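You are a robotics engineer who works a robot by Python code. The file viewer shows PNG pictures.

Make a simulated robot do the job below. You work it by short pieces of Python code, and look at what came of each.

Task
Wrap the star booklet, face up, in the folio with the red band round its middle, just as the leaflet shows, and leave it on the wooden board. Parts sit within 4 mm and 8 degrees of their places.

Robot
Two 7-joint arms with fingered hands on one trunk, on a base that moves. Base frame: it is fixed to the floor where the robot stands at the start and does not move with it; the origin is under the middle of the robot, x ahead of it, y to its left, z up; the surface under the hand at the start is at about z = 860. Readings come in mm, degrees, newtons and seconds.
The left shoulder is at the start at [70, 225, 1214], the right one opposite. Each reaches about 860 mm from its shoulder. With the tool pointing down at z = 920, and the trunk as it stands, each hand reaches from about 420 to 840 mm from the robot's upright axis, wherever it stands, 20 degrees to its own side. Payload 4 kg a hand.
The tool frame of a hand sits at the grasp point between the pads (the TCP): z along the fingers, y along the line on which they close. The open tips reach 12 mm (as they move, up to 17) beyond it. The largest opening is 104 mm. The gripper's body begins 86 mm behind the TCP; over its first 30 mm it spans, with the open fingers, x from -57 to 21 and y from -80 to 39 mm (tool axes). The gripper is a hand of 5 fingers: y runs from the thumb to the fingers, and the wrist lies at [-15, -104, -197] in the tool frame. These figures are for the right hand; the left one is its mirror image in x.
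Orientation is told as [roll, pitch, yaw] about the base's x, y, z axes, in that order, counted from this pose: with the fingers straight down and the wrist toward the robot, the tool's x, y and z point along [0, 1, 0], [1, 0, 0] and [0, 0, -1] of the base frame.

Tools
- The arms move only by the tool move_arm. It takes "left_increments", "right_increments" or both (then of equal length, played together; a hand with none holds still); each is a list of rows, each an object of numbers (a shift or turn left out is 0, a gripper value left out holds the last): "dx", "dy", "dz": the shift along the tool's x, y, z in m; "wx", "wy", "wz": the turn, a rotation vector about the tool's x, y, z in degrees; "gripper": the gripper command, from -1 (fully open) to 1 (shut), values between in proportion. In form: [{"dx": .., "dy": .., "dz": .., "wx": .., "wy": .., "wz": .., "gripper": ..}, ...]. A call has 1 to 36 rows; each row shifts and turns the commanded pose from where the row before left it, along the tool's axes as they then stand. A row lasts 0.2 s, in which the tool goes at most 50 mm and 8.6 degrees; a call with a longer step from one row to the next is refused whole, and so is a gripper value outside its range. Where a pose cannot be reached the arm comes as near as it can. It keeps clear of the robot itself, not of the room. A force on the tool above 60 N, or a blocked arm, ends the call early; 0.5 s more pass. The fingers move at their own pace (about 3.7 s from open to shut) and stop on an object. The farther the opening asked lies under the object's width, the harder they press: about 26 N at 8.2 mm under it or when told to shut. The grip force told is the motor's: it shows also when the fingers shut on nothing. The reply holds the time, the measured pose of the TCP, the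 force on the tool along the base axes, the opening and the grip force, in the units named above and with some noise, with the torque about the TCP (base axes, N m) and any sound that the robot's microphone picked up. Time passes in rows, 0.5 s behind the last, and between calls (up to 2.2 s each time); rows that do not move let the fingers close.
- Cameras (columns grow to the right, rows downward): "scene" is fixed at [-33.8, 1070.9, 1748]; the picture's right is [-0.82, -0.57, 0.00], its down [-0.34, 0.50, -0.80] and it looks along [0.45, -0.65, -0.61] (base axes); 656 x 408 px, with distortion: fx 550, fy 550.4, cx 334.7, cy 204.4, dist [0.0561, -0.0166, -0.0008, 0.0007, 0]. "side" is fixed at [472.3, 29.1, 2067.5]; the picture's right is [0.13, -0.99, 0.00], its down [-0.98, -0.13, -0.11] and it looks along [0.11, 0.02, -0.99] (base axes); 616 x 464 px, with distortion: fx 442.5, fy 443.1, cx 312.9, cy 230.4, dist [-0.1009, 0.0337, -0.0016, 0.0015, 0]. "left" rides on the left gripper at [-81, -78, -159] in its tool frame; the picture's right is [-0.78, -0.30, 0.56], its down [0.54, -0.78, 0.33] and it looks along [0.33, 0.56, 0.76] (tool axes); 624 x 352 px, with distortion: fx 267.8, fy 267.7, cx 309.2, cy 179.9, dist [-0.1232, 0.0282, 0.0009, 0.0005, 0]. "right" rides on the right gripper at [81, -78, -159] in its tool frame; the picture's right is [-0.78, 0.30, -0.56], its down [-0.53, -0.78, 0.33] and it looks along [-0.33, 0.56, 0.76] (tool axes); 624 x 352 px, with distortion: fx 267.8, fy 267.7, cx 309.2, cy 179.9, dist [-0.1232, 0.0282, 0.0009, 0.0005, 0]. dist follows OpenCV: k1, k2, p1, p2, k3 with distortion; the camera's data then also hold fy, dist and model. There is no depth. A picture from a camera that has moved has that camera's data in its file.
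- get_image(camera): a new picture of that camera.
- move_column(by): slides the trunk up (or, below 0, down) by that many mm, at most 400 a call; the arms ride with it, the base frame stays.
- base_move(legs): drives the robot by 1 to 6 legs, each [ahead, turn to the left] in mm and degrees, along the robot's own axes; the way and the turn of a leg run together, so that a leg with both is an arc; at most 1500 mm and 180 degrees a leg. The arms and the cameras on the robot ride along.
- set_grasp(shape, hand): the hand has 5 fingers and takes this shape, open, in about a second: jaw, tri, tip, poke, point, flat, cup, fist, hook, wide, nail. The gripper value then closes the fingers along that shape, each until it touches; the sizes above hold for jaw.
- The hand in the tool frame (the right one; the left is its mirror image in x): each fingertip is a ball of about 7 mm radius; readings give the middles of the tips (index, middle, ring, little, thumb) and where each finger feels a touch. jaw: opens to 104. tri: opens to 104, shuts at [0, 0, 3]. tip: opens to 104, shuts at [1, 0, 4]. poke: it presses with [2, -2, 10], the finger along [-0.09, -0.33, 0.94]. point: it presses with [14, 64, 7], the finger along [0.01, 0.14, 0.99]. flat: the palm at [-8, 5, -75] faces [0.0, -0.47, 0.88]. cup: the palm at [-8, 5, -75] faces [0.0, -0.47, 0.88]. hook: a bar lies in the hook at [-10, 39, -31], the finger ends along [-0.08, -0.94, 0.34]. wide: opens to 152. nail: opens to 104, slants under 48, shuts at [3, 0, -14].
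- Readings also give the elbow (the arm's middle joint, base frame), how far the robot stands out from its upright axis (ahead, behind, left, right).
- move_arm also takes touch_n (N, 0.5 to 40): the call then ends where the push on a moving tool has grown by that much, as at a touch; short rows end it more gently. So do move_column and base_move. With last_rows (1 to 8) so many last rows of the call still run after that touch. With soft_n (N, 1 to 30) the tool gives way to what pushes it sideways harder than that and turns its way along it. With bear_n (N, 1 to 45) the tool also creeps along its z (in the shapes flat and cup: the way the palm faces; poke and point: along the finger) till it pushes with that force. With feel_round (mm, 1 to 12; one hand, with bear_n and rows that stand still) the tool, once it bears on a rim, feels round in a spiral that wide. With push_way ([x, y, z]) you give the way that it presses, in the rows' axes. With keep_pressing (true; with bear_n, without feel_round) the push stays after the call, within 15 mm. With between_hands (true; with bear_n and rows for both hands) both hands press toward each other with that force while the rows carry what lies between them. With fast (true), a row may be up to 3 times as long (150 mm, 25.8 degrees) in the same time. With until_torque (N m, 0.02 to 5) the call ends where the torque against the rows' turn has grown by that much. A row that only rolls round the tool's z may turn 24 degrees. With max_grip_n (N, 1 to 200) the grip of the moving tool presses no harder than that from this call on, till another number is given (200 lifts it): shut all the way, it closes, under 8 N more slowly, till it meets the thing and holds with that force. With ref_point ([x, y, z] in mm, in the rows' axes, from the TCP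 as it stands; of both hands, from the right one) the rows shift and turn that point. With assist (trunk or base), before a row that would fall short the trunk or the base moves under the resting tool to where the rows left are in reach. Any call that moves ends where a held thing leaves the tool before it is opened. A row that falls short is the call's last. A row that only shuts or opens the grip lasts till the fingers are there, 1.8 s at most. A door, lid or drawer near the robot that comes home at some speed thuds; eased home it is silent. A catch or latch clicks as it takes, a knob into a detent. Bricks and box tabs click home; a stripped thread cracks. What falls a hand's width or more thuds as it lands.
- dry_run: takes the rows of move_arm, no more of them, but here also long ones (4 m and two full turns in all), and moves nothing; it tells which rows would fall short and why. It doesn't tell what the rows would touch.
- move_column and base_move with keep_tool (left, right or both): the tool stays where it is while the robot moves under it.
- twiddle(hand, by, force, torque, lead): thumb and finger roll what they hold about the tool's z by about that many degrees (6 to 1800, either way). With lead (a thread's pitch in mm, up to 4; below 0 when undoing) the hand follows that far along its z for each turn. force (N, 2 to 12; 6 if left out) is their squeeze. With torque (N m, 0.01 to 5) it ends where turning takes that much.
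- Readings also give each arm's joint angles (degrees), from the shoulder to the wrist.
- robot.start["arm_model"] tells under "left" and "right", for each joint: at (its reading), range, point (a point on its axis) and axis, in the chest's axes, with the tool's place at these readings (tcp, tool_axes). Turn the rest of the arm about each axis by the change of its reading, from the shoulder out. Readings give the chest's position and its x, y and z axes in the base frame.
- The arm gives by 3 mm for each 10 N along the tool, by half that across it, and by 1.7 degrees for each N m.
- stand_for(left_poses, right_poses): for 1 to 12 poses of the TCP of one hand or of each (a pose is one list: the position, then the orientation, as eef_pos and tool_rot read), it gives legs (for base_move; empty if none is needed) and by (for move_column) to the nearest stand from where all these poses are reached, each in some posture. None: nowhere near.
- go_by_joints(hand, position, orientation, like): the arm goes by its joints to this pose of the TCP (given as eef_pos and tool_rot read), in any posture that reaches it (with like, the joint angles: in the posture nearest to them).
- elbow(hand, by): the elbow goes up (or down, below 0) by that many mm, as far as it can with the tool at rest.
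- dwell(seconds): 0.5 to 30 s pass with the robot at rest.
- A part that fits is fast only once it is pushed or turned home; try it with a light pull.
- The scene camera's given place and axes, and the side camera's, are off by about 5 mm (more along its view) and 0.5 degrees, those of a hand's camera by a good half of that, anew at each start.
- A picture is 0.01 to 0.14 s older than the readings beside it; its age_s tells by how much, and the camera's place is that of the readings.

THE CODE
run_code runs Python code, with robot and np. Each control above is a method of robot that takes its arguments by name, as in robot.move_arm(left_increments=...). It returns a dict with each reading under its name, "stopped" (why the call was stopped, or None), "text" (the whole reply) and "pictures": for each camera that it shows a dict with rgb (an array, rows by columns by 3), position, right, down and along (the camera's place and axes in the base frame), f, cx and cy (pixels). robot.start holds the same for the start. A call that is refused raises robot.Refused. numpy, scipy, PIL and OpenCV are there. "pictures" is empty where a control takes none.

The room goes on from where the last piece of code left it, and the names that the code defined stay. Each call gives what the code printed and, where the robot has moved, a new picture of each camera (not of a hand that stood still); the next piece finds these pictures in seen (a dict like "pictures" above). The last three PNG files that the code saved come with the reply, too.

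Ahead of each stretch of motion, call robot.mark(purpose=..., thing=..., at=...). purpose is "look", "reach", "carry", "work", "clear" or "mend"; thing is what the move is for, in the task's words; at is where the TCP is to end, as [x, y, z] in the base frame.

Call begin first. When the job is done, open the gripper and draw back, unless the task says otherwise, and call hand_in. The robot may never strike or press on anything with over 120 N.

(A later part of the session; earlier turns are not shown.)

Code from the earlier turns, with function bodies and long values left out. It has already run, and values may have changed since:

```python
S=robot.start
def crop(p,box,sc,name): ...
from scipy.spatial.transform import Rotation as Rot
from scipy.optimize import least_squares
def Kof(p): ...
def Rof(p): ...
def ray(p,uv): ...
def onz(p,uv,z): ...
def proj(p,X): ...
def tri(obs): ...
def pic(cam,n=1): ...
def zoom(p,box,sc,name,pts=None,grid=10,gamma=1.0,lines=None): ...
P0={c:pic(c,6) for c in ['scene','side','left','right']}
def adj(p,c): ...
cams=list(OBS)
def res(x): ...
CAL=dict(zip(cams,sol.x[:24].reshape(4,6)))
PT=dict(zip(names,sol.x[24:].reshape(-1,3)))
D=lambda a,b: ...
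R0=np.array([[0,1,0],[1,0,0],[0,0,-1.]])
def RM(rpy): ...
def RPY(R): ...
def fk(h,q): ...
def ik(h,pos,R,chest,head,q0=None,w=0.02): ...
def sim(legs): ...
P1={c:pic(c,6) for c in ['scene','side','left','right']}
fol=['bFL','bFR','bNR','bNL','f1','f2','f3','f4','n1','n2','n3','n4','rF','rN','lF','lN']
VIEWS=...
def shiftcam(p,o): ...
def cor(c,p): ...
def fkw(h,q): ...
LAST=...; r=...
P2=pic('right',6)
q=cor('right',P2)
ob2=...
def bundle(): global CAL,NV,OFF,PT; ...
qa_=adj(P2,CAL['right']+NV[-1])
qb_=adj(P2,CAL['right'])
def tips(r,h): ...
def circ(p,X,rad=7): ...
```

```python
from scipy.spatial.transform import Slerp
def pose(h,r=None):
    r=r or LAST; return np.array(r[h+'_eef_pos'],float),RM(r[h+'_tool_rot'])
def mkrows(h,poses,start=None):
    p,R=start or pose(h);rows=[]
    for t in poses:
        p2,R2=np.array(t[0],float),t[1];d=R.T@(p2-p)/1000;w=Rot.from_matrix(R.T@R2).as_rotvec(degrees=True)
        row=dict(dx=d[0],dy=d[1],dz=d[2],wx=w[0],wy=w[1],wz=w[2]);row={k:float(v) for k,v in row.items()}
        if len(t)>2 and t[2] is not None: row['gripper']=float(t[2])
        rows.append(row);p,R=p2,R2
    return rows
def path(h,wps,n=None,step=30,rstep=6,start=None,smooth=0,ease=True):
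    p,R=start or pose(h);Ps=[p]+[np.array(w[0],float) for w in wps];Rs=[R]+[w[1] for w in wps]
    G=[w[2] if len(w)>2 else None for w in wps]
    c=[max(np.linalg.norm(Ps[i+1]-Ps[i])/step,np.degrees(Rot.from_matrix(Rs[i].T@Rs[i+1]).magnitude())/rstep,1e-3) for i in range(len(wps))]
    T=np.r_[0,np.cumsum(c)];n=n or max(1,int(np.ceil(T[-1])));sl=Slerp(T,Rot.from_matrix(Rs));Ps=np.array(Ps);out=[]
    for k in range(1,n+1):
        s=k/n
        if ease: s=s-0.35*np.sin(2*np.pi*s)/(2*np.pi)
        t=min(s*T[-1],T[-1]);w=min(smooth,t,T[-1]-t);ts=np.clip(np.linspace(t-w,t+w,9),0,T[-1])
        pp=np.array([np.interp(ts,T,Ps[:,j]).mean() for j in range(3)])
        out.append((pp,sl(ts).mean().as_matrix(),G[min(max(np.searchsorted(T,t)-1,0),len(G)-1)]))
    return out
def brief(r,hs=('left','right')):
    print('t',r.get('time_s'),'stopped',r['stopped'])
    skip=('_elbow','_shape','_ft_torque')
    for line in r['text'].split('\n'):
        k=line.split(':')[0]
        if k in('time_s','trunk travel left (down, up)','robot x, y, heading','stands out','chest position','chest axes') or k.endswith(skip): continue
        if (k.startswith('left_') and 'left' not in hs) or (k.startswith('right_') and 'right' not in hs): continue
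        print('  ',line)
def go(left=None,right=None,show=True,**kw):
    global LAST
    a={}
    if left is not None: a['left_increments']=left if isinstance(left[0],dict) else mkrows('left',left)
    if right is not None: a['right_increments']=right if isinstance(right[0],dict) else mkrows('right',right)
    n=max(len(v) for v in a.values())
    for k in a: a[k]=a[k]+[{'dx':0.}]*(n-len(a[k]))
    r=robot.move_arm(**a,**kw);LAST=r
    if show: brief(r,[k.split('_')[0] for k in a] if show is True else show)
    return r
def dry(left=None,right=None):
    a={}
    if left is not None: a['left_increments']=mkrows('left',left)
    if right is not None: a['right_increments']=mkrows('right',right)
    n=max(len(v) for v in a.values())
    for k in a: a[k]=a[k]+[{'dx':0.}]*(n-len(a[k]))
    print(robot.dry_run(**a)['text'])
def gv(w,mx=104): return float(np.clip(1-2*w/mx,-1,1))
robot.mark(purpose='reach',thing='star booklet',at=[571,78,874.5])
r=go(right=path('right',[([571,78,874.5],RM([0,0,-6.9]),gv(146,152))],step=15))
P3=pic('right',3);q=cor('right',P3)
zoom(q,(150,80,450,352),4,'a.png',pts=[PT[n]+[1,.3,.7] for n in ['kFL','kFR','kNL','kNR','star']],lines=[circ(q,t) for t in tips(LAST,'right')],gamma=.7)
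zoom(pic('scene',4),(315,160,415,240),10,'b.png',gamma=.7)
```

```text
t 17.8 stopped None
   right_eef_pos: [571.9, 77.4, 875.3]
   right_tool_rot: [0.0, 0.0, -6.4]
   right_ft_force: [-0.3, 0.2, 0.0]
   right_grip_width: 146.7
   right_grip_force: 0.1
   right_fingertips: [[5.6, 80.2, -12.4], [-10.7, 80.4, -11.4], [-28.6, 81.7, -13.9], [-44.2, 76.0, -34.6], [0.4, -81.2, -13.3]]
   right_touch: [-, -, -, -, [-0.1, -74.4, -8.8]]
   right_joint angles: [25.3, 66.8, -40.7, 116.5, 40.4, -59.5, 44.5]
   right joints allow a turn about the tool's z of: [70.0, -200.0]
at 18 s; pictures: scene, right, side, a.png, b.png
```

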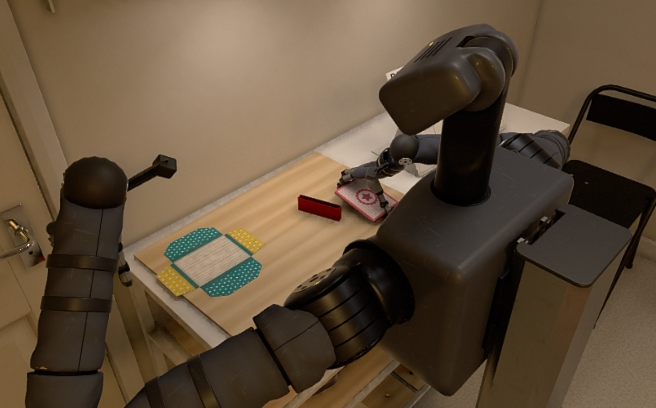

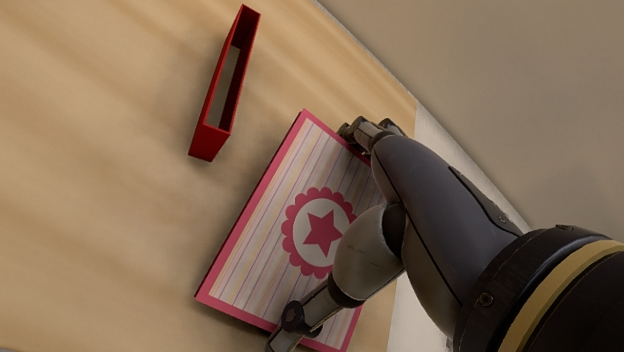

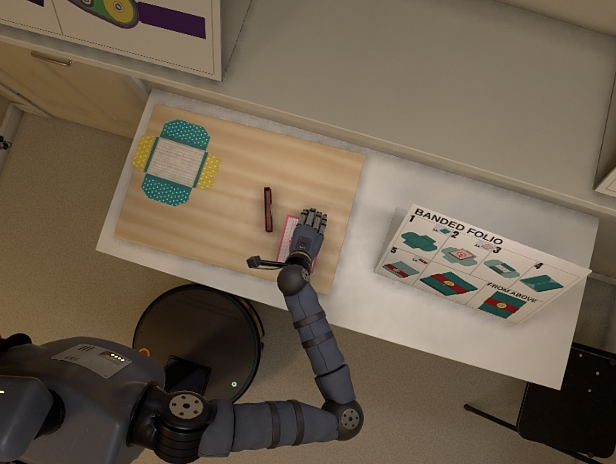

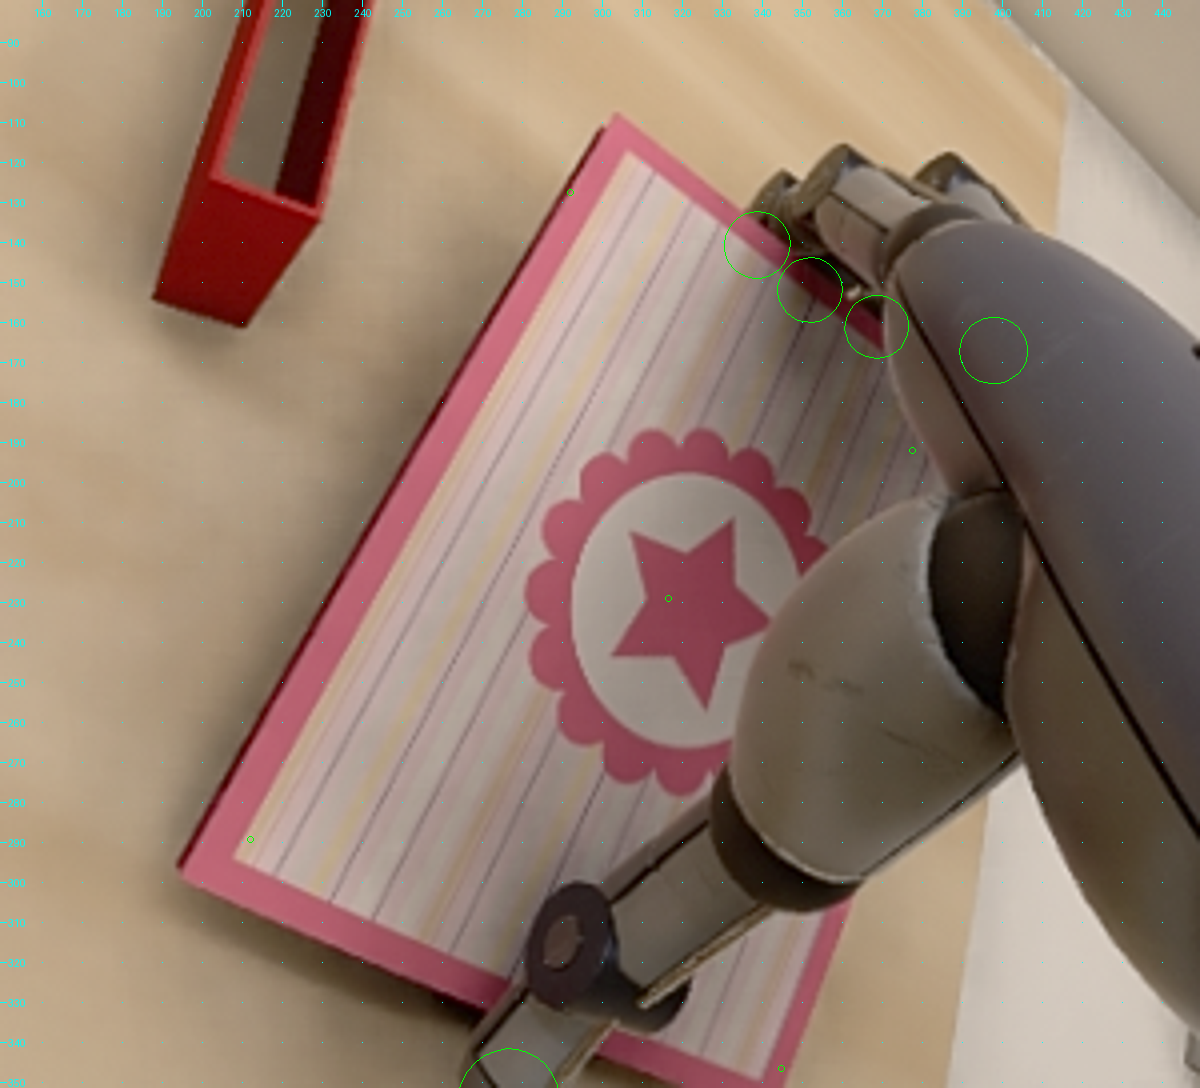

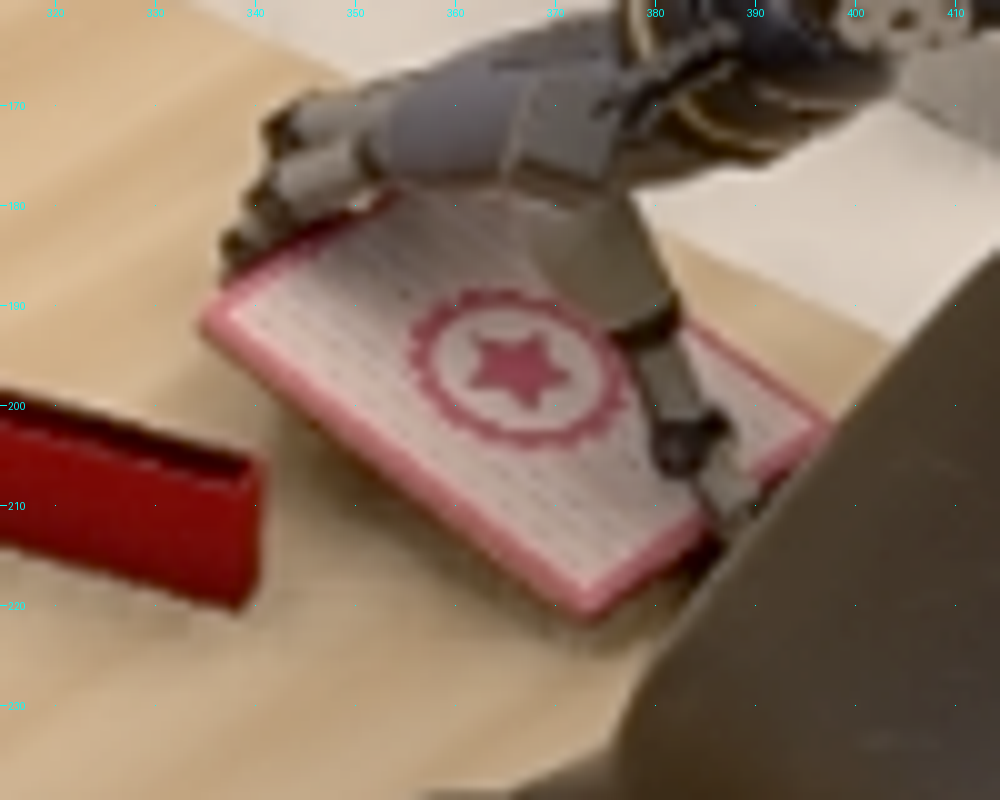

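```python
def pnp(p,model,uv,p0,R0_):
    model=np.array(model,float);uv=np.array(uv,float)
    def f(x): return (proj(p,model@(Rot.from_rotvec(x[3:]).as_matrix()@R0_).T+x[:3])-uv).ravel()
    s=least_squares(f,np.r_[p0,0,0,0]);return s.x[:3],Rot.from_rotvec(s.x[3:]).as_matrix()@R0_,np.abs(s.fun).max()
def Rz(a): return Rot.from_euler('z',a,degrees=True).as_matrix()
a,b=62.5,47.4
BK=dict(kFL=[a,b,0],kFR=[a,-b,0],kNR=[-a,-b,0],kNL=[-a,b,0],star=[0,0,0])
c,R,e=pnp(cor('right',P2),list(BK.values()),[ob2[k] for k in BK],[570,77,885],Rz(-7));print('before',c,Rot.from_matrix(R).as_euler('xyz',degrees=True),e)
o=dict(kFL=(306.5,117),kNL=(207.7,293.7),kNR=(340.2,348.5),star=(322.1,231.3))
c,R,e=pnp(q,[BK[k] for k in o],list(o.values()),[570,77,885],Rz(-7));print('now',c,Rot.from_matrix(R).as_euler('xyz',degrees=True),e)
p,Rt=pose('right')
for m in ([67.3,0,0],[-67.3,0,0],[0,0,0]): print(c+R@m,Rt.T@(c+R@m-p))
print(tips(LAST,'right'))
zoom(q,(175,0,275,170),7,'a.png',pts=[PT[n]+[1,.3,.7] for n in ['tFL','tFR','tNL','tNR','uNL','uNR','uFL']],gamma=.6)
zoom(q,(185,265,375,352),7,'b.png',gamma=.5)
```

```text
before [571.1  77.  885.6] [ 0.   0.1 -6.8] 0.22379870443563732
now [567.4  77.3 894.6] [ -0.8 -13.3  -6.6] 0.7096619458262694
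[632.4  69.7 910. ] [ -0.9  61.  -34.7]
[502.3  84.8 879.2] [ -0.4 -70.   -3.9]
[567.4  77.3 894.6] [ -0.6  -4.5 -19.3]
[[652.2  74.  887.7]
 [650.6  57.8 886.7]
 [649.9  39.9 889.2]
 [642.5  25.  909.9]
 [491.3  86.8 888.6]]
at 18 s; pictures: a.png, b.png
```

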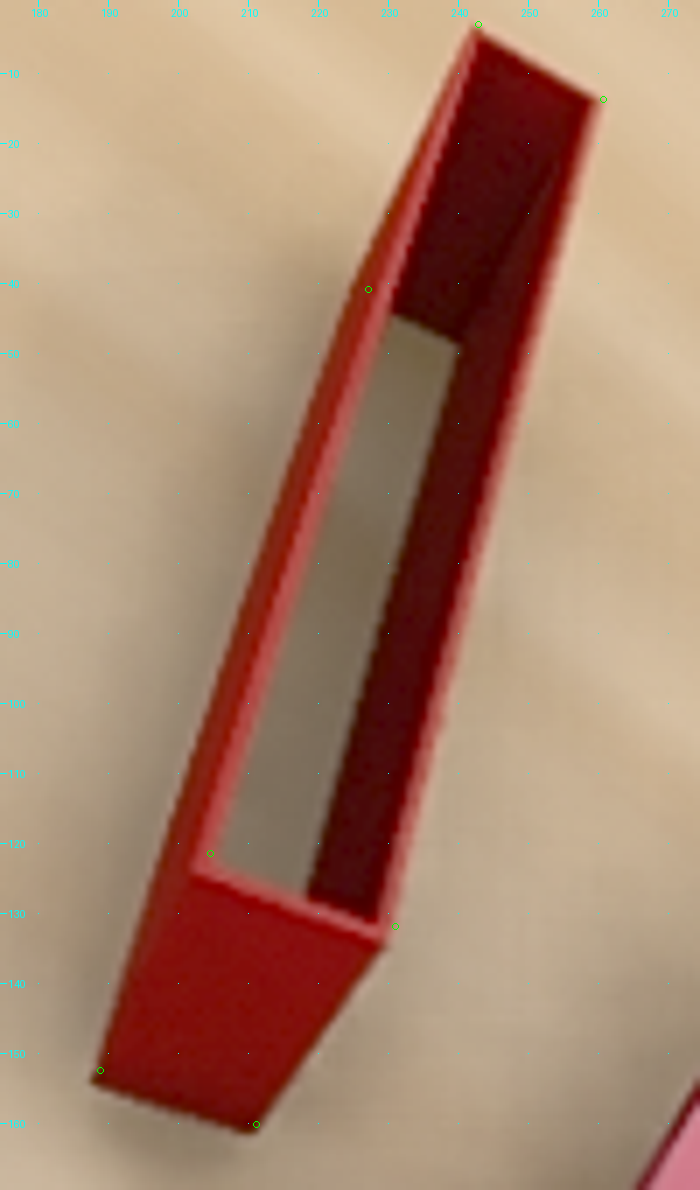

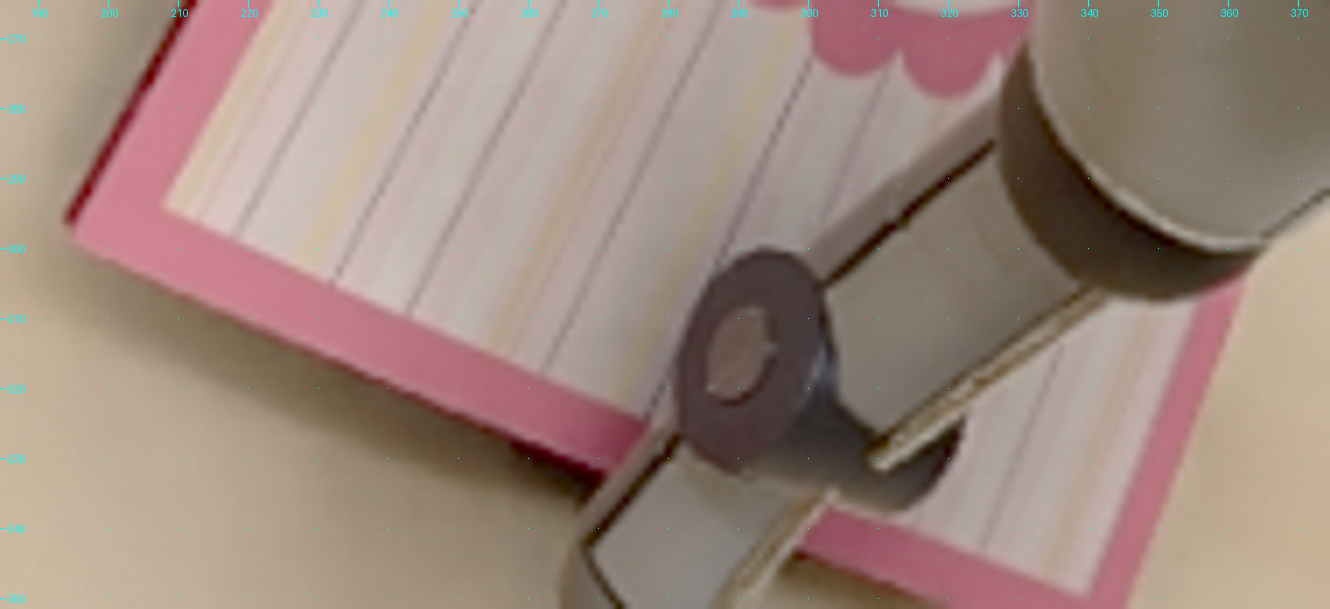

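```python
r=robot.dwell(seconds=0.5);LAST=r;brief(r,['right'])
P3b=pic('right',3);q2=cor('right',P3b)
zoom(q2,(150,80,450,352),4,'a.png',pts=[PT[n]+[1,.3,.7] for n in ['kFL','kFR','kNL','kNR','star']],lines=[circ(q2,t) for t in tips(LAST,'right')],gamma=.7)
def onpl(p,uv,c,n):
    o,d=ray(p,uv);return o+d*((c-o)@n)/(d@n)
for uv in [(195,299),(271,333),(299,342.3),(303,107.5),(361,305)]: print(R.T@(onpl(q,uv,c,R[:,2])-c))
```

```text
t 18.3 stopped None
   right_eef_pos: [571.9, 77.5, 875.4]
   right_tool_rot: [0.0, 0.0, -6.3]
   right_ft_force: [0.2, -1.1, 1.0]
   right_mean force: [-0.51, -0.57, 0.89]
   right_grip_width: 147.1
   right_grip_force: 0.0
   right_fingertips: [[5.6, 80.2, -12.4], [-10.7, 80.4, -11.4], [-28.6, 81.7, -13.9], [-44.2, 76.0, -34.6], [0.4, -81.2, -13.3]]
   right_touch: [-, -, -, -, [0.3, -73.9, -9.1]]
   right_joint angles: [25.3, 66.8, -40.7, 116.5, 40.5, -59.5, 44.5]
[-67.6  52.1   0. ]
[-68.5   3.5   0. ]
[-67.6 -16.5  -0. ]
[67.2 52.5  0. ]
[-31.1 -51.   -0. ]
at 18 s; pictures: scene, side, a.png
```

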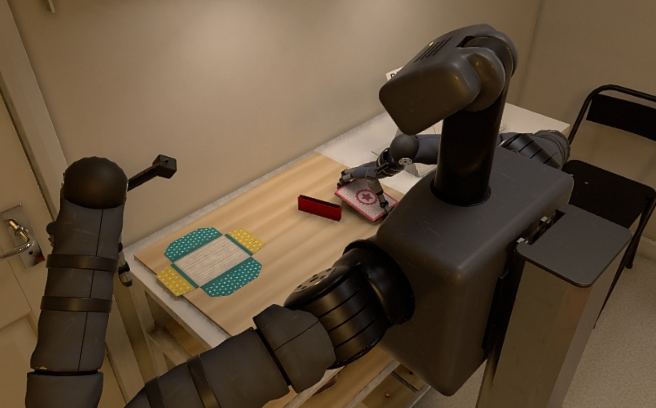

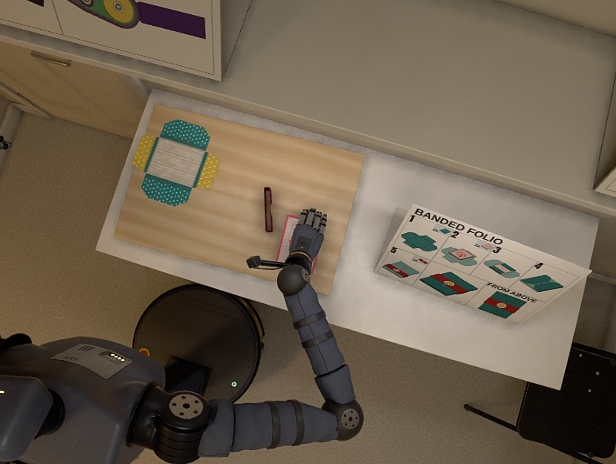

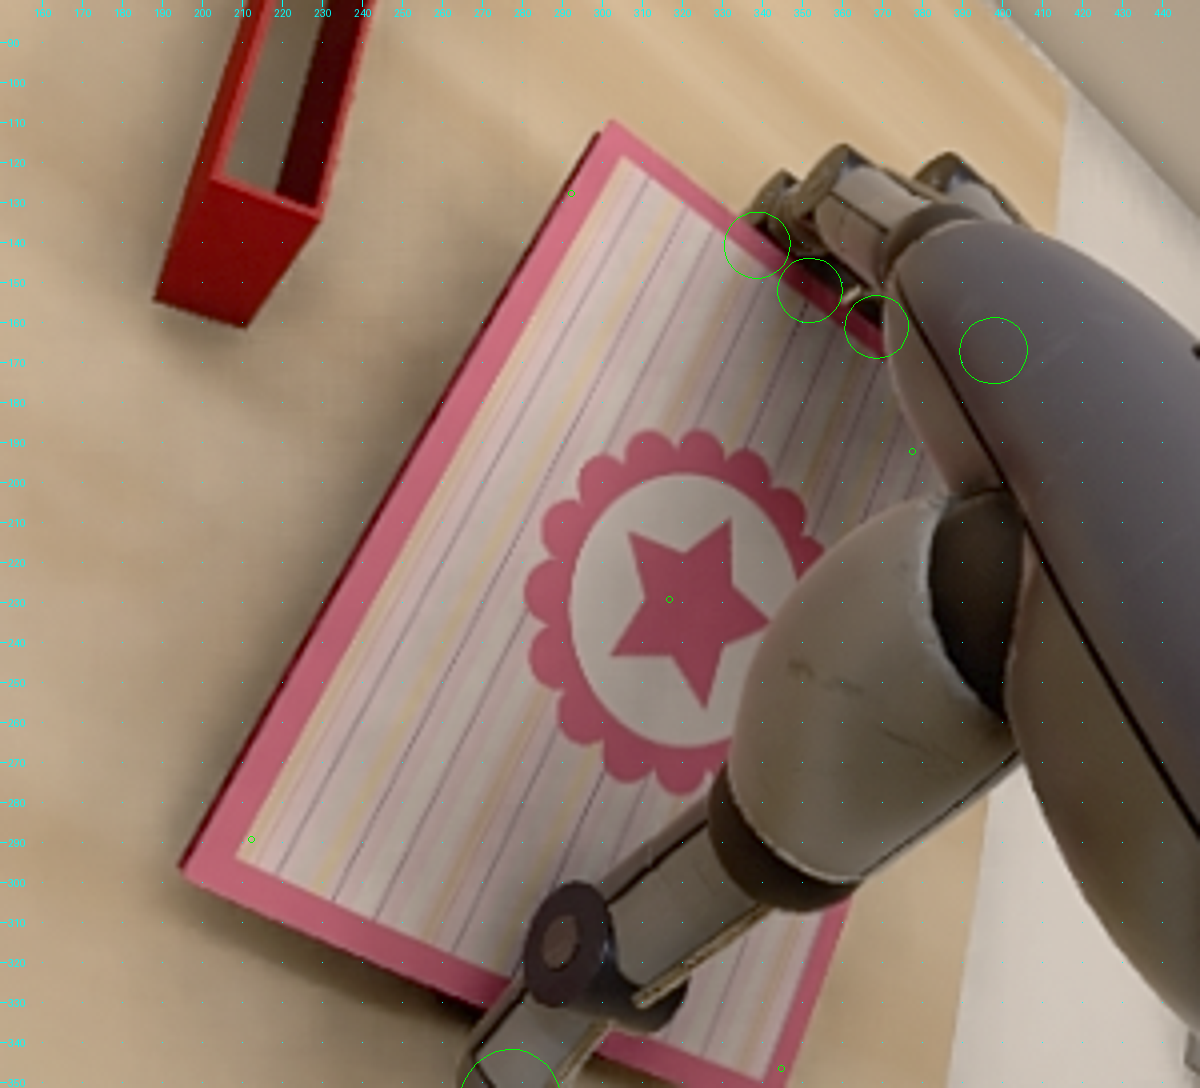

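```python
robot.mark(purpose='mend',thing='star booklet',at=[567.5,78,882.5])
Rg=RM([0,0,-6.8])
r=go(right=path('right',[([571,77.6,882.5],Rg),([567.5,78,882.5],Rg)],step=2.5))
P4=pic('right',3);q=cor('right',P4)
zoom(q,(150,80,450,352),4,'a.png',pts=[PT[n]+[1,.3,.7] for n in ['kFL','kFR','kNL','kNR','star']],lines=[circ(q,t) for t in tips(LAST,'right')],gamma=.7)
```

```text
t 19.5 stopped None
   right_eef_pos: [568.8, 79.7, 880.9]
   right_tool_rot: [0.0, 0.0, -7.0]
   right_ft_force: [-1.0, 0.1, 0.3]
   right_grip_width: 146.2
   right_grip_force: 0.0
   right_fingertips: [[5.6, 80.2, -12.4], [-10.7, 80.4, -11.4], [-28.6, 81.7, -13.9], [-44.2, 76.0, -34.6], [0.5, -79.6, -12.3]]
   right_joint angles: [25.2, 67.7, -40.2, 117.9, 40.7, -60.3, 45.6]
   right joints allow a turn about the tool's z of: [130.0, -200.0]
at 20 s; pictures: scene, right, side, a.png
```

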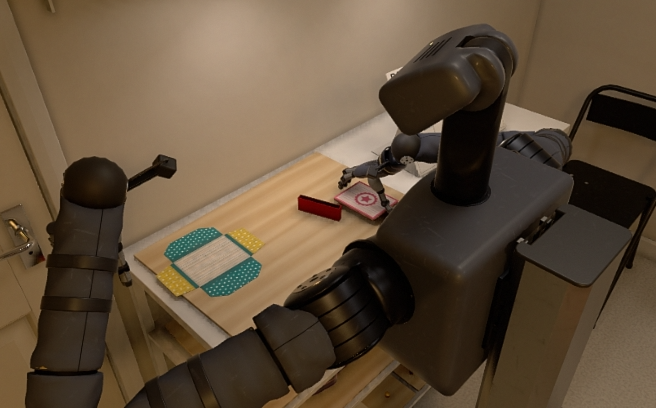

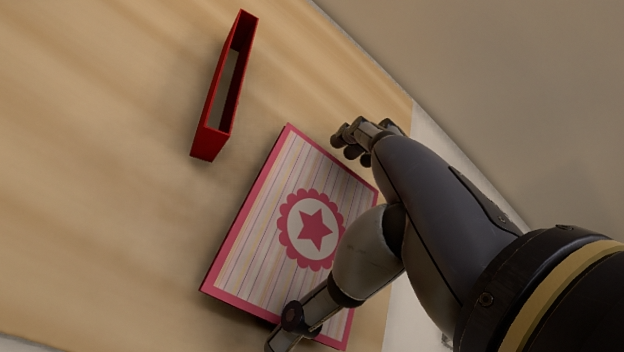

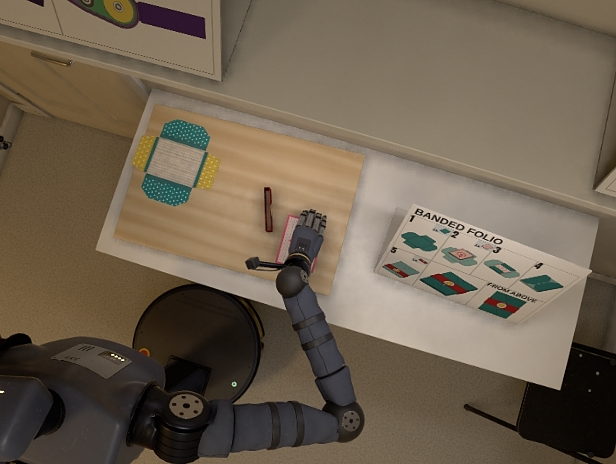

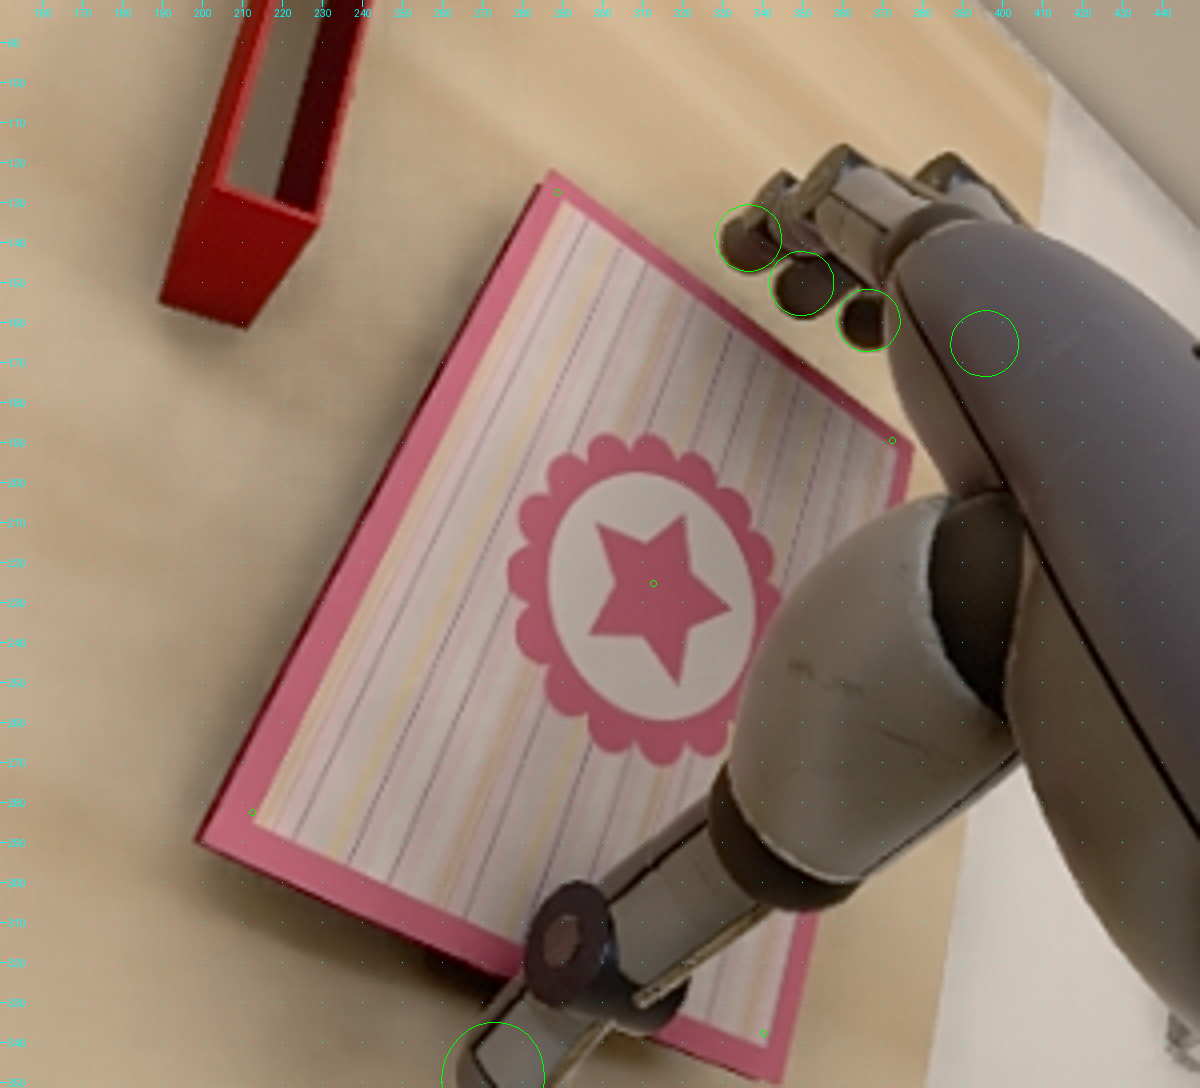

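```python
def toolcam(h,r):
    p,R=pose(h,r);c=dict(r['pictures'][h]);c['position']=R.T@(np.array(c['position'])-p)
    for k in('right','down','along'): c[k]=R.T@np.array(c[k])
    return c
for rr in (S,r):
    c=toolcam('right',rr);print(c['position'],np.round(Rof(c),4).tolist())
c=toolcam('left',S);print(c['position'],np.round(Rof(c),4).tolist())
print(r['pictures']['right']['position'],P4['position'])
TC={'right':toolcam('right',r),'left':toolcam('left',S)}
def tcam(h,p):
    c=adj(TC[h],CAL[h]);c['rgb']=p['rgb'];return c
o=dict(kFL=(290.2,129.8),kFR=(373.5,191.5),kNL=(212.5,285),kNR=(341.4,341.2),star=(313.5,227.7))
c,R,e=pnp(tcam('right',P4),[BK[k] for k in o],list(o.values()),[0,0,-5],R0.T);print('tool',c,Rot.from_matrix(R0@R).as_euler('xyz',degrees=True),e)
c,R,e=pnp(cor('right',P4),[BK[k] for k in o],list(o.values()),[570,77,885],Rz(-7));print('base',c,Rot.from_matrix(R).as_euler('xyz',degrees=True),e)
q=cor('right',P4)
# thickness from bottom corner
for uv,m in [((284,125.3),[67.4,52.3]),((197.7,289),[-67.4,52.3])]:
    print([ (t,proj(q,c+R@[m[0],m[1],-t])[0].round(1).tolist()) for t in (0,4,6,8)],uv)
zoom(q,(270,112,310,150),20,'a.png',gamma=.7,grid=5)
```

```text
[  82.   -78.5 -158.1] [[-0.7759, 0.2953, -0.5576], [-0.5351, -0.7762, 0.3335], [-0.3343, 0.5571, 0.7602]]
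Traceback (most recent call last):
  File "code22", line 7, in <module>
    c=toolcam('right',rr);print(c['position'],np.round(Rof(c),4).tolist())
  File "code22", line 3, in toolcam
    p,R=pose(h,r);c=dict(r['pictures'][h]);c['position']=R.T@(np.array(c['position'])-p)
                         ~~~~~~~~~~~~~^^^
KeyError: 'right'
at 20 s; pictures: none, as the robot has not moved
```

```python
c=toolcam('left',S);print(c['position'],np.round(Rof(c),4).tolist())
pl=pic('left');print(P1['left']['position'],pl['position'],np.round(P1['left']['along'],4).tolist(),np.round(pl['along'],4).tolist())
TC={'right':toolcam('right',S),'left':toolcam('left',S)}
Mx=np.diag([-1,1,1.]);Rm=(Rof(TC['right'])+Mx@Rof(TC['left'])@Mx)/2
TC['right']['position']=np.array([81.4,-78.4,-158.8]);TC['left']['position']=np.array([-81.4,-78.4,-158.8])
TC['right']['right'],TC['right']['down'],TC['right']['along']=Rm
TC['left']['right'],TC['left']['down'],TC['left']['along']=Mx@Rm@Mx
def campose(h,p=None):
    p=p or pic(h);R=Rof(p).T@Rof(TC[h]);return np.array(p['position'])-R@TC[h]['position'],R
for pp in (P2,P3,P3b,P4):
    a_,b_=campose('right',pp);print(a_,np.round(RPY(b_),2).tolist())
def tcam(h,p):
    c=adj(TC[h],CAL[h]);c['rgb']=p['rgb'];return c
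o=dict(kFL=(290.2,129.8),kFR=(373.5,191.5),kNL=(212.5,285),kNR=(341.4,341.2),star=(313.5,227.7));ob4=o
c,R,e=pnp(tcam('right',P4),[BK[k] for k in o],list(o.values()),[0,0,-5],R0.T);print('tool',c,Rot.from_matrix(R0@R).as_euler('xyz',degrees=True),e)
c,R,e=pnp(cor('right',P4),[BK[k] for k in o],list(o.values()),[570,77,885],Rz(-7));print('base',c,Rot.from_matrix(R).as_euler('xyz',degrees=True),e)
q=cor('right',P4)
for uv,m in [((284,125.3),[67.4,52.3]),((197.7,289),[-67.4,52.3])]:
    print([ (t,proj(q,c+R@[m[0],m[1],-t])[0].round(1).tolist()) for t in (0,4,6,8)],uv)
zoom(q,(270,112,310,150),20,'a.png',gamma=.7,grid=5)
```

```text
[ -81.8  -79.3 -159.7] [[-0.7735, -0.2982, 0.5593], [0.5381, -0.7753, 0.3308], [0.335, 0.5568, 0.7601]]
[ 524.6  687.5 1320.8] [ 524.2  687.1 1321.1] [0.601, 0.2413, -0.7619] [0.601, 0.2423, -0.7616]
[569.6  75.1 978.8] [0.14, -0.15, -7.21]
[572.8  78.3 874. ] [0.05, 0.04, -6.66]
[572.9  78.6 874.2] [0.06, 0.04, -6.64]
[568.5  78.5 880.5] [0.11, 0.06, -7.11]
tool [-2.2  1.2 -5.8] [-0.4  0.1 -0.2] 0.5671916740710117
base [569.4  76.2 886.3] [-0.3  0.2 -7.3] 0.5671917743160577
[(0, [287.0, 121.8]), (4, [284.6, 124.3]), (6, [283.4, 125.6]), (8, [282.2, 126.8])] (284, 125.3)
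[(0, [200.2, 290.0]), (4, [198.5, 290.0]), (6, [197.8, 290.0]), (8, [197.0, 290.1])] (197.7, 289)
at 20 s; pictures: a.png
```

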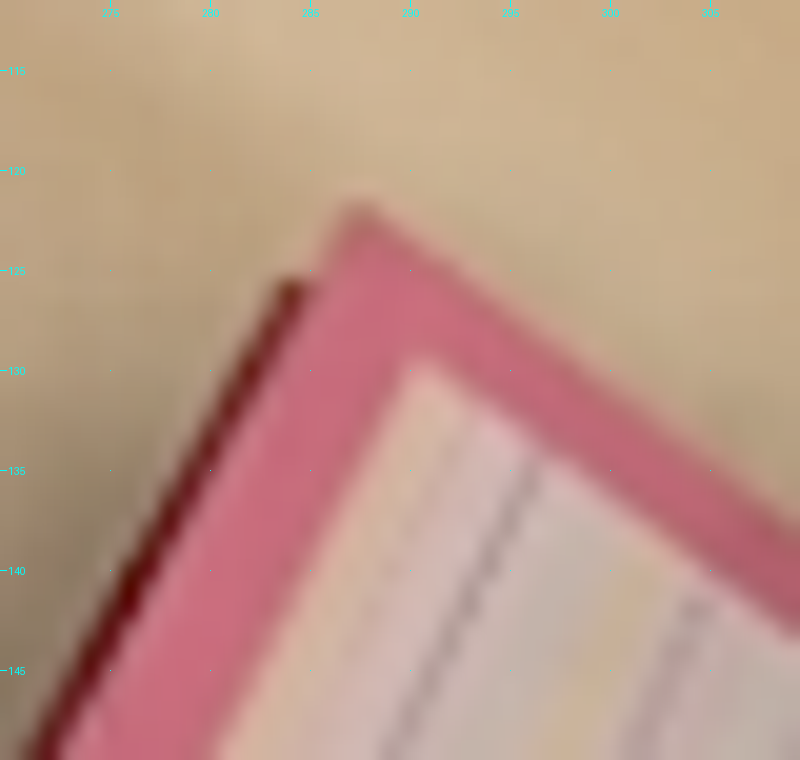

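```python
robot.mark(purpose='reach',thing='star booklet',at=[567,78,877])
rows=[dict(dy=-.0015,dz=.0005),dict(dz=.003),dict(dx=0.),dict(gripper=gv(126,152)),dict(dx=0.),dict(dx=0.)]
r=go(right=rows,max_grip_n=6)
P5=pic('right',3);q=tcam('right',P5);print(campose('right',P5)[0])
zoom(q,(150,80,450,352),4,'a.png',lines=[circ(q,np.array(t)) for t in LAST['right_fingertips']],gamma=.7)
```

```text
t 21.7 stopped None
   right_eef_pos: [565.1, 78.6, 878.6]
   right_tool_rot: [-0.1, 0.2, -7.1]
   right_ft_force: [-0.7, -0.5, 1.6]
   right_mean force: [-0.18, -0.07, 1.35]
   right_grip_width: 132.2
   right_grip_force: 5.6
   right_fingertips: [[6.4, 73.9, -7.3], [-10.5, 73.1, -4.7], [-28.9, 73.0, -8.2], [-42.5, 63.0, -25.3], [1.0, -73.9, -7.2]]
   right_touch: [[6.0, 68.1, -11.7], [-11.1, 67.5, -4.7], [-27.3, 68.5, -9.9], -, [0.0, -65.7, -10.9]]
   right_joint angles: [24.6, 68.0, -40.3, 117.9, 40.5, -59.8, 45.8]
   right joints allow a turn about the tool's z of: [130.0, -200.0]
[565.8  78.2 877. ]
at 22 s; pictures: scene, right, side, a.png
```

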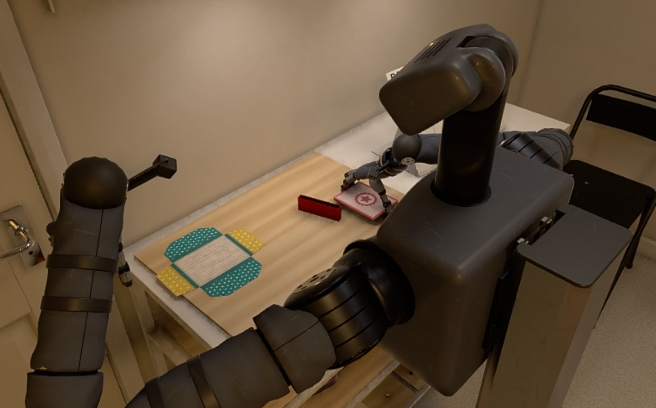

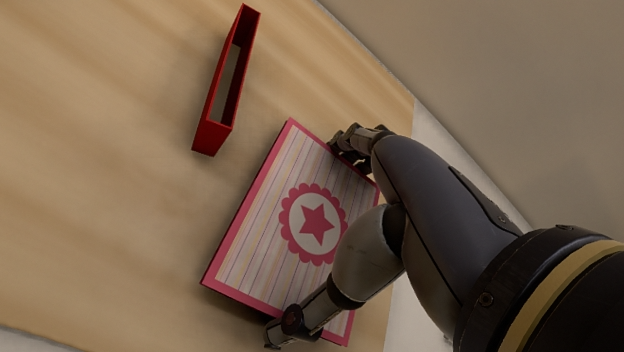

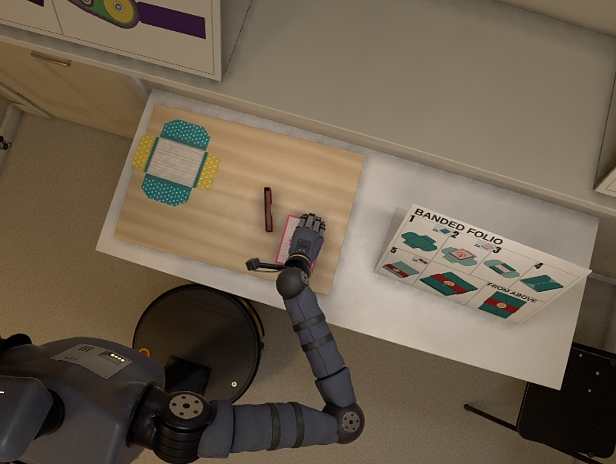

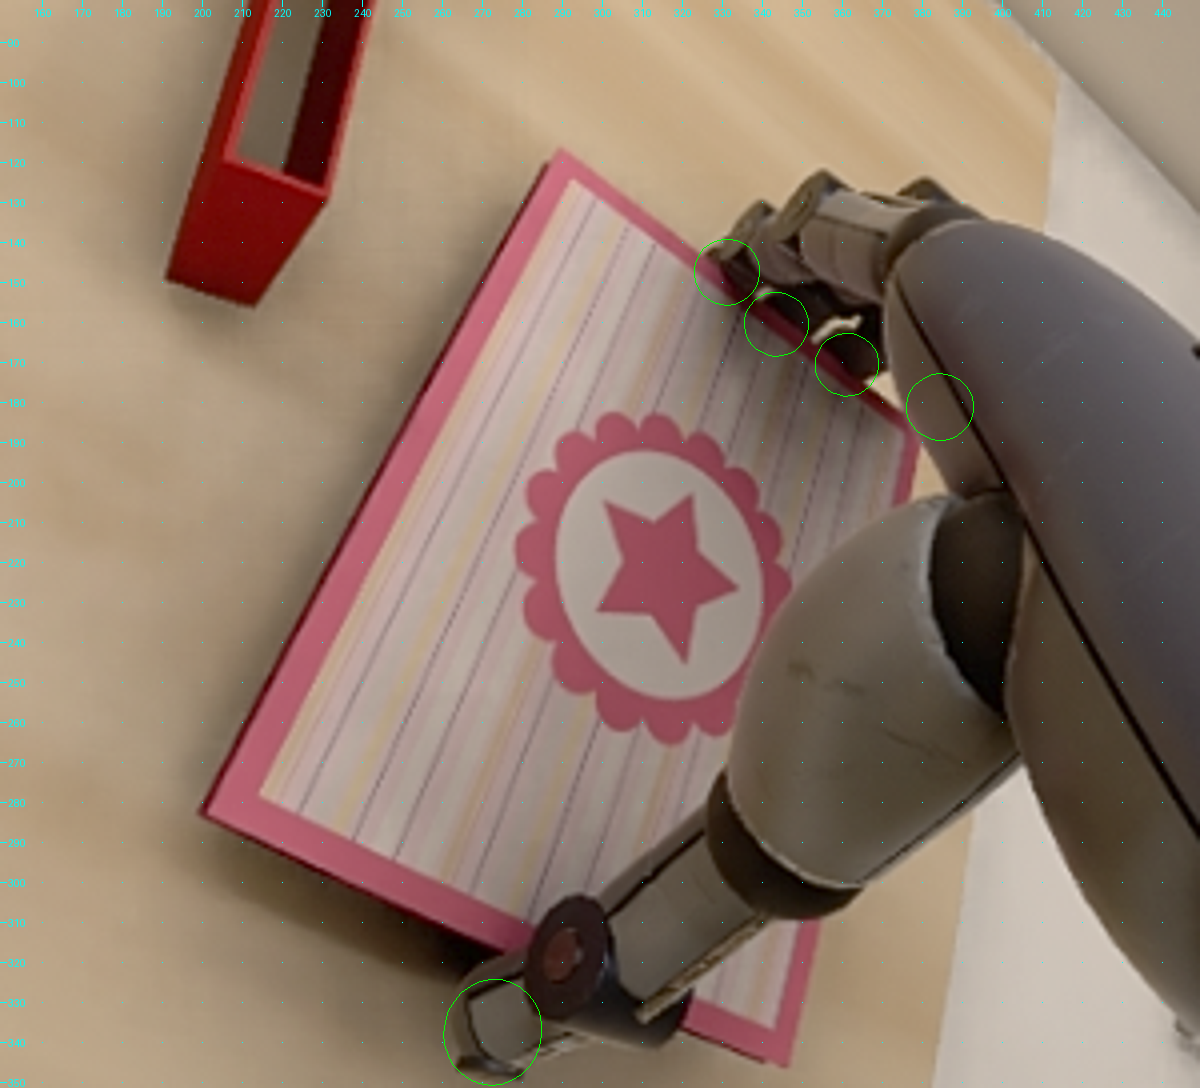

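```python
FC=np.mean([PT[n] for n in ['bFL','bFR','bNL','bNR']],0);d=PT['bFL']+PT['bNL']-PT['bFR']-PT['bNR'];FY=np.degrees(np.arctan2(d[1],d[0]));print(FC,FY)
robot.mark(purpose='carry',thing='star booklet',at=[752,458,866])
r=go(right=[dict(dz=-.003),dict(dz=-.006),dict(dz=-.006)])
P6=pic('right',3);q=tcam('right',P6);print(campose('right',P6)[0])
zoom(q,(150,80,450,352),4,'a.png',lines=[circ(q,np.array(t)) for t in LAST['right_fingertips']],gamma=.7)
pa=path('right',[([568,80,965],RM([0,0,-5])),([700,330,965],RM([0,0,55])),([752,458,925],RM([0,0,FY])),([752,458,895],RM([0,0,FY]))],step=26,rstep=5.5,smooth=1.5)
print(len(pa));dry(right=pa)
```

```text
[751.3 458.1 864.3] 79.92075043302918
t 22.8 stopped None
   right_eef_pos: [567.5, 77.7, 892.0]
   right_tool_rot: [-0.1, 0.1, -7.2]
   right_ft_force: [-0.1, 0.1, -0.5]
   right_grip_width: 132.8
   right_grip_force: 5.9
   right_fingertips: [[6.2, 73.0, -6.0], [-11.0, 72.9, -4.0], [-26.6, 71.9, -8.1], [-42.5, 63.0, -25.3], [0.1, -75.9, -7.9]]
   right_touch: [[6.1, 67.9, -10.3], [-11.6, 67.1, -3.4], [-26.7, 67.0, -9.9], -, [-0.9, -66.9, -11.2]]
   right_joint angles: [25.7, 68.8, -39.4, 119.1, 42.2, -61.3, 45.6]
   right joints allow a turn about the tool's z of: [120.0, -210.0]
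[566.9  77.2 892.2]
21
every row is in reach
right fingertips at the last pose, as now bent (base frame): [[757.0, 531.0, 902.0], [774.0, 528.0, 900.0], [789.0, 524.0, 904.0], [804.0, 514.0, 921.0], [737.0, 383.0, 904.0]]
at 23 s; pictures: scene, right, side, a.png
```

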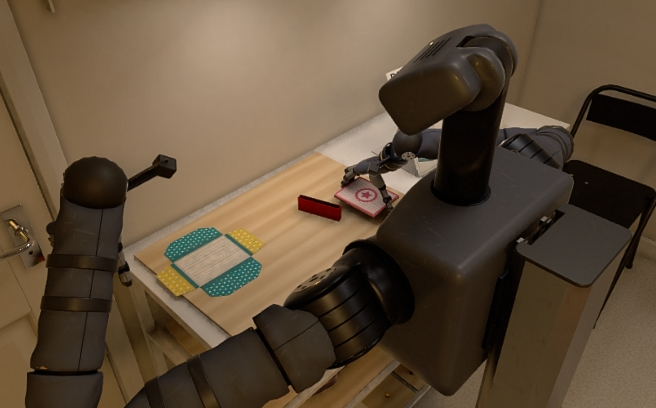

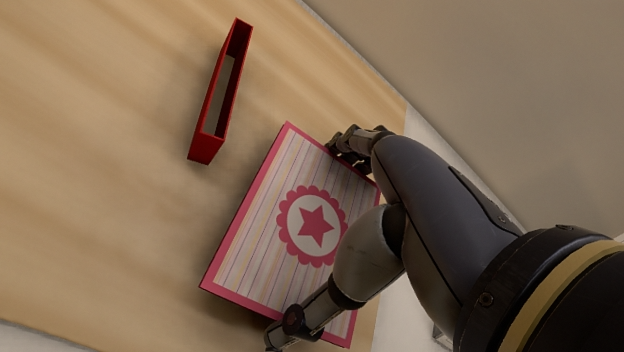

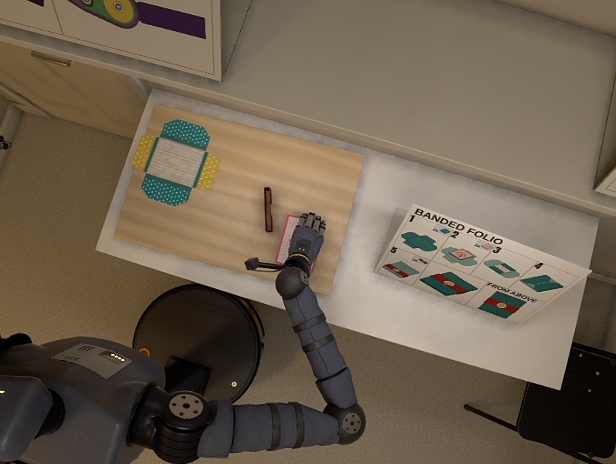

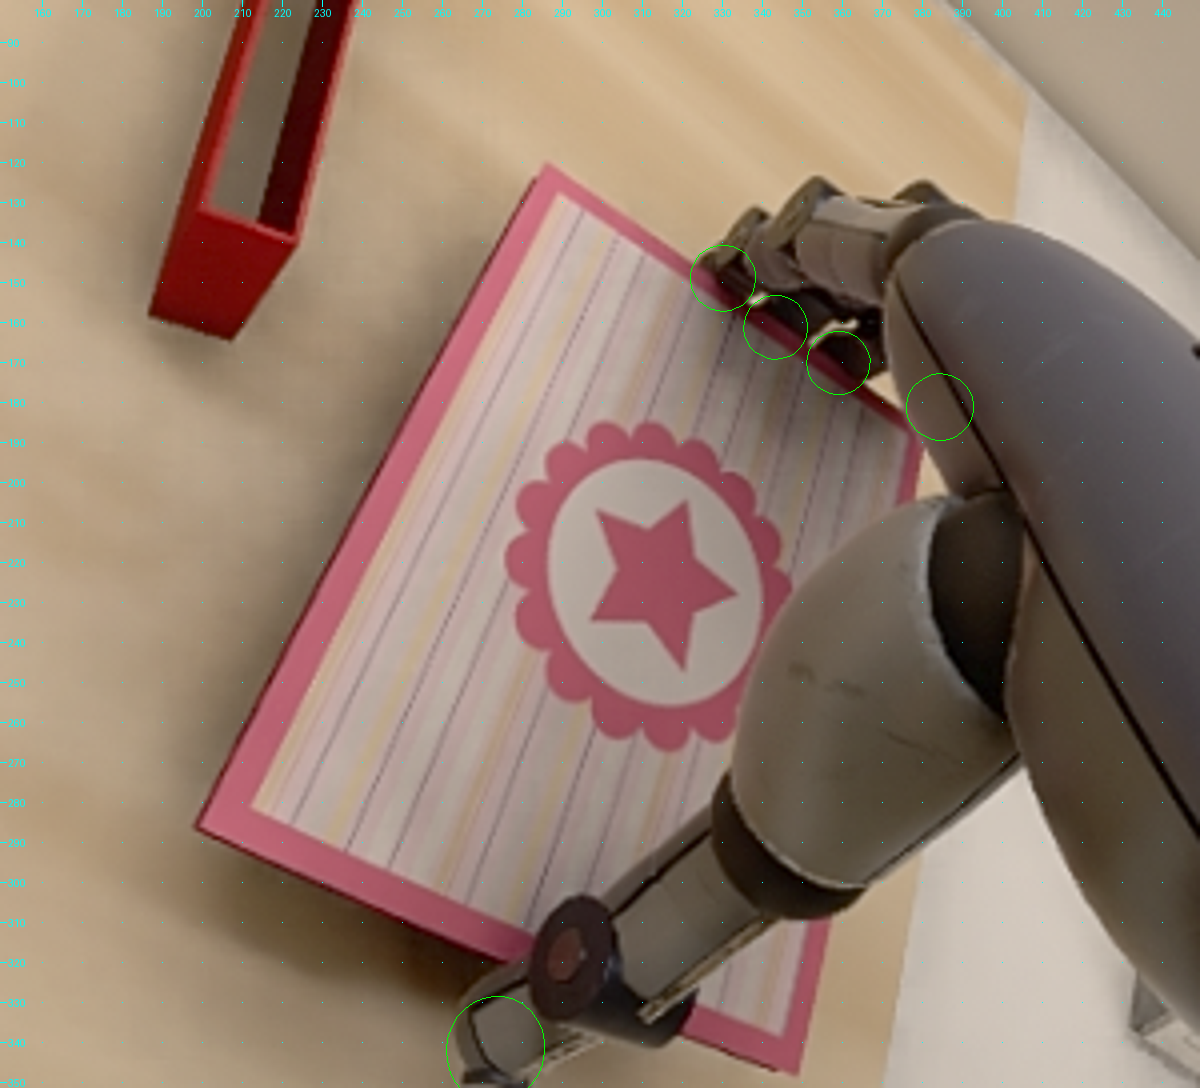

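```python
pa=path('right',[([568,80,965],RM([0,0,-5])),([700,330,965],RM([0,0,55])),([752,458,920],RM([0,0,FY])),([752,458,895],RM([0,0,FY]))],step=22,rstep=5,smooth=1.5)
r=go(right=pa)
P7=pic('right',4);q=cor('right',P7);print(campose('right',P7)[0],RPY(campose('right',P7)[1]))
zoom(q,(100,60,450,352),4,'a.png',pts=[PT[n] for n in fol],gamma=.7)
P7l=pic('left',4);zoom(cor('left',P7l),(415,15,610,170),7,'b.png',pts=[PT[n] for n in fol],gamma=.7)
```

```text
t 28.1 stopped None
   right_eef_pos: [750.5, 459.4, 895.4]
   right_tool_rot: [0.3, -0.2, 79.9]
   right_ft_force: [-0.5, -0.8, -0.7]
   right_grip_width: 130.5
   right_grip_force: 6.3
   right_fingertips: [[6.2, 73.0, -6.0], [-11.2, 72.5, -3.8], [-27.1, 71.5, -6.9], [-42.8, 63.8, -23.9], [-0.2, -74.7, -8.0]]
   right_touch: [[5.9, 67.3, -9.8], [-11.7, 66.6, -4.1], [-27.6, 67.8, -9.1], -, [0.1, -66.3, -8.7]]
   right_joint angles: [64.6, -1.7, -55.6, 45.9, 77.6, -71.8, -54.9]
   right joints allow a turn about the tool's z of: [130.0, -20.0]
[750.6 459.7 895.3] [ 0.4 -0.  79.8]
at 28 s; pictures: scene, right, side, a.png, b.png
```

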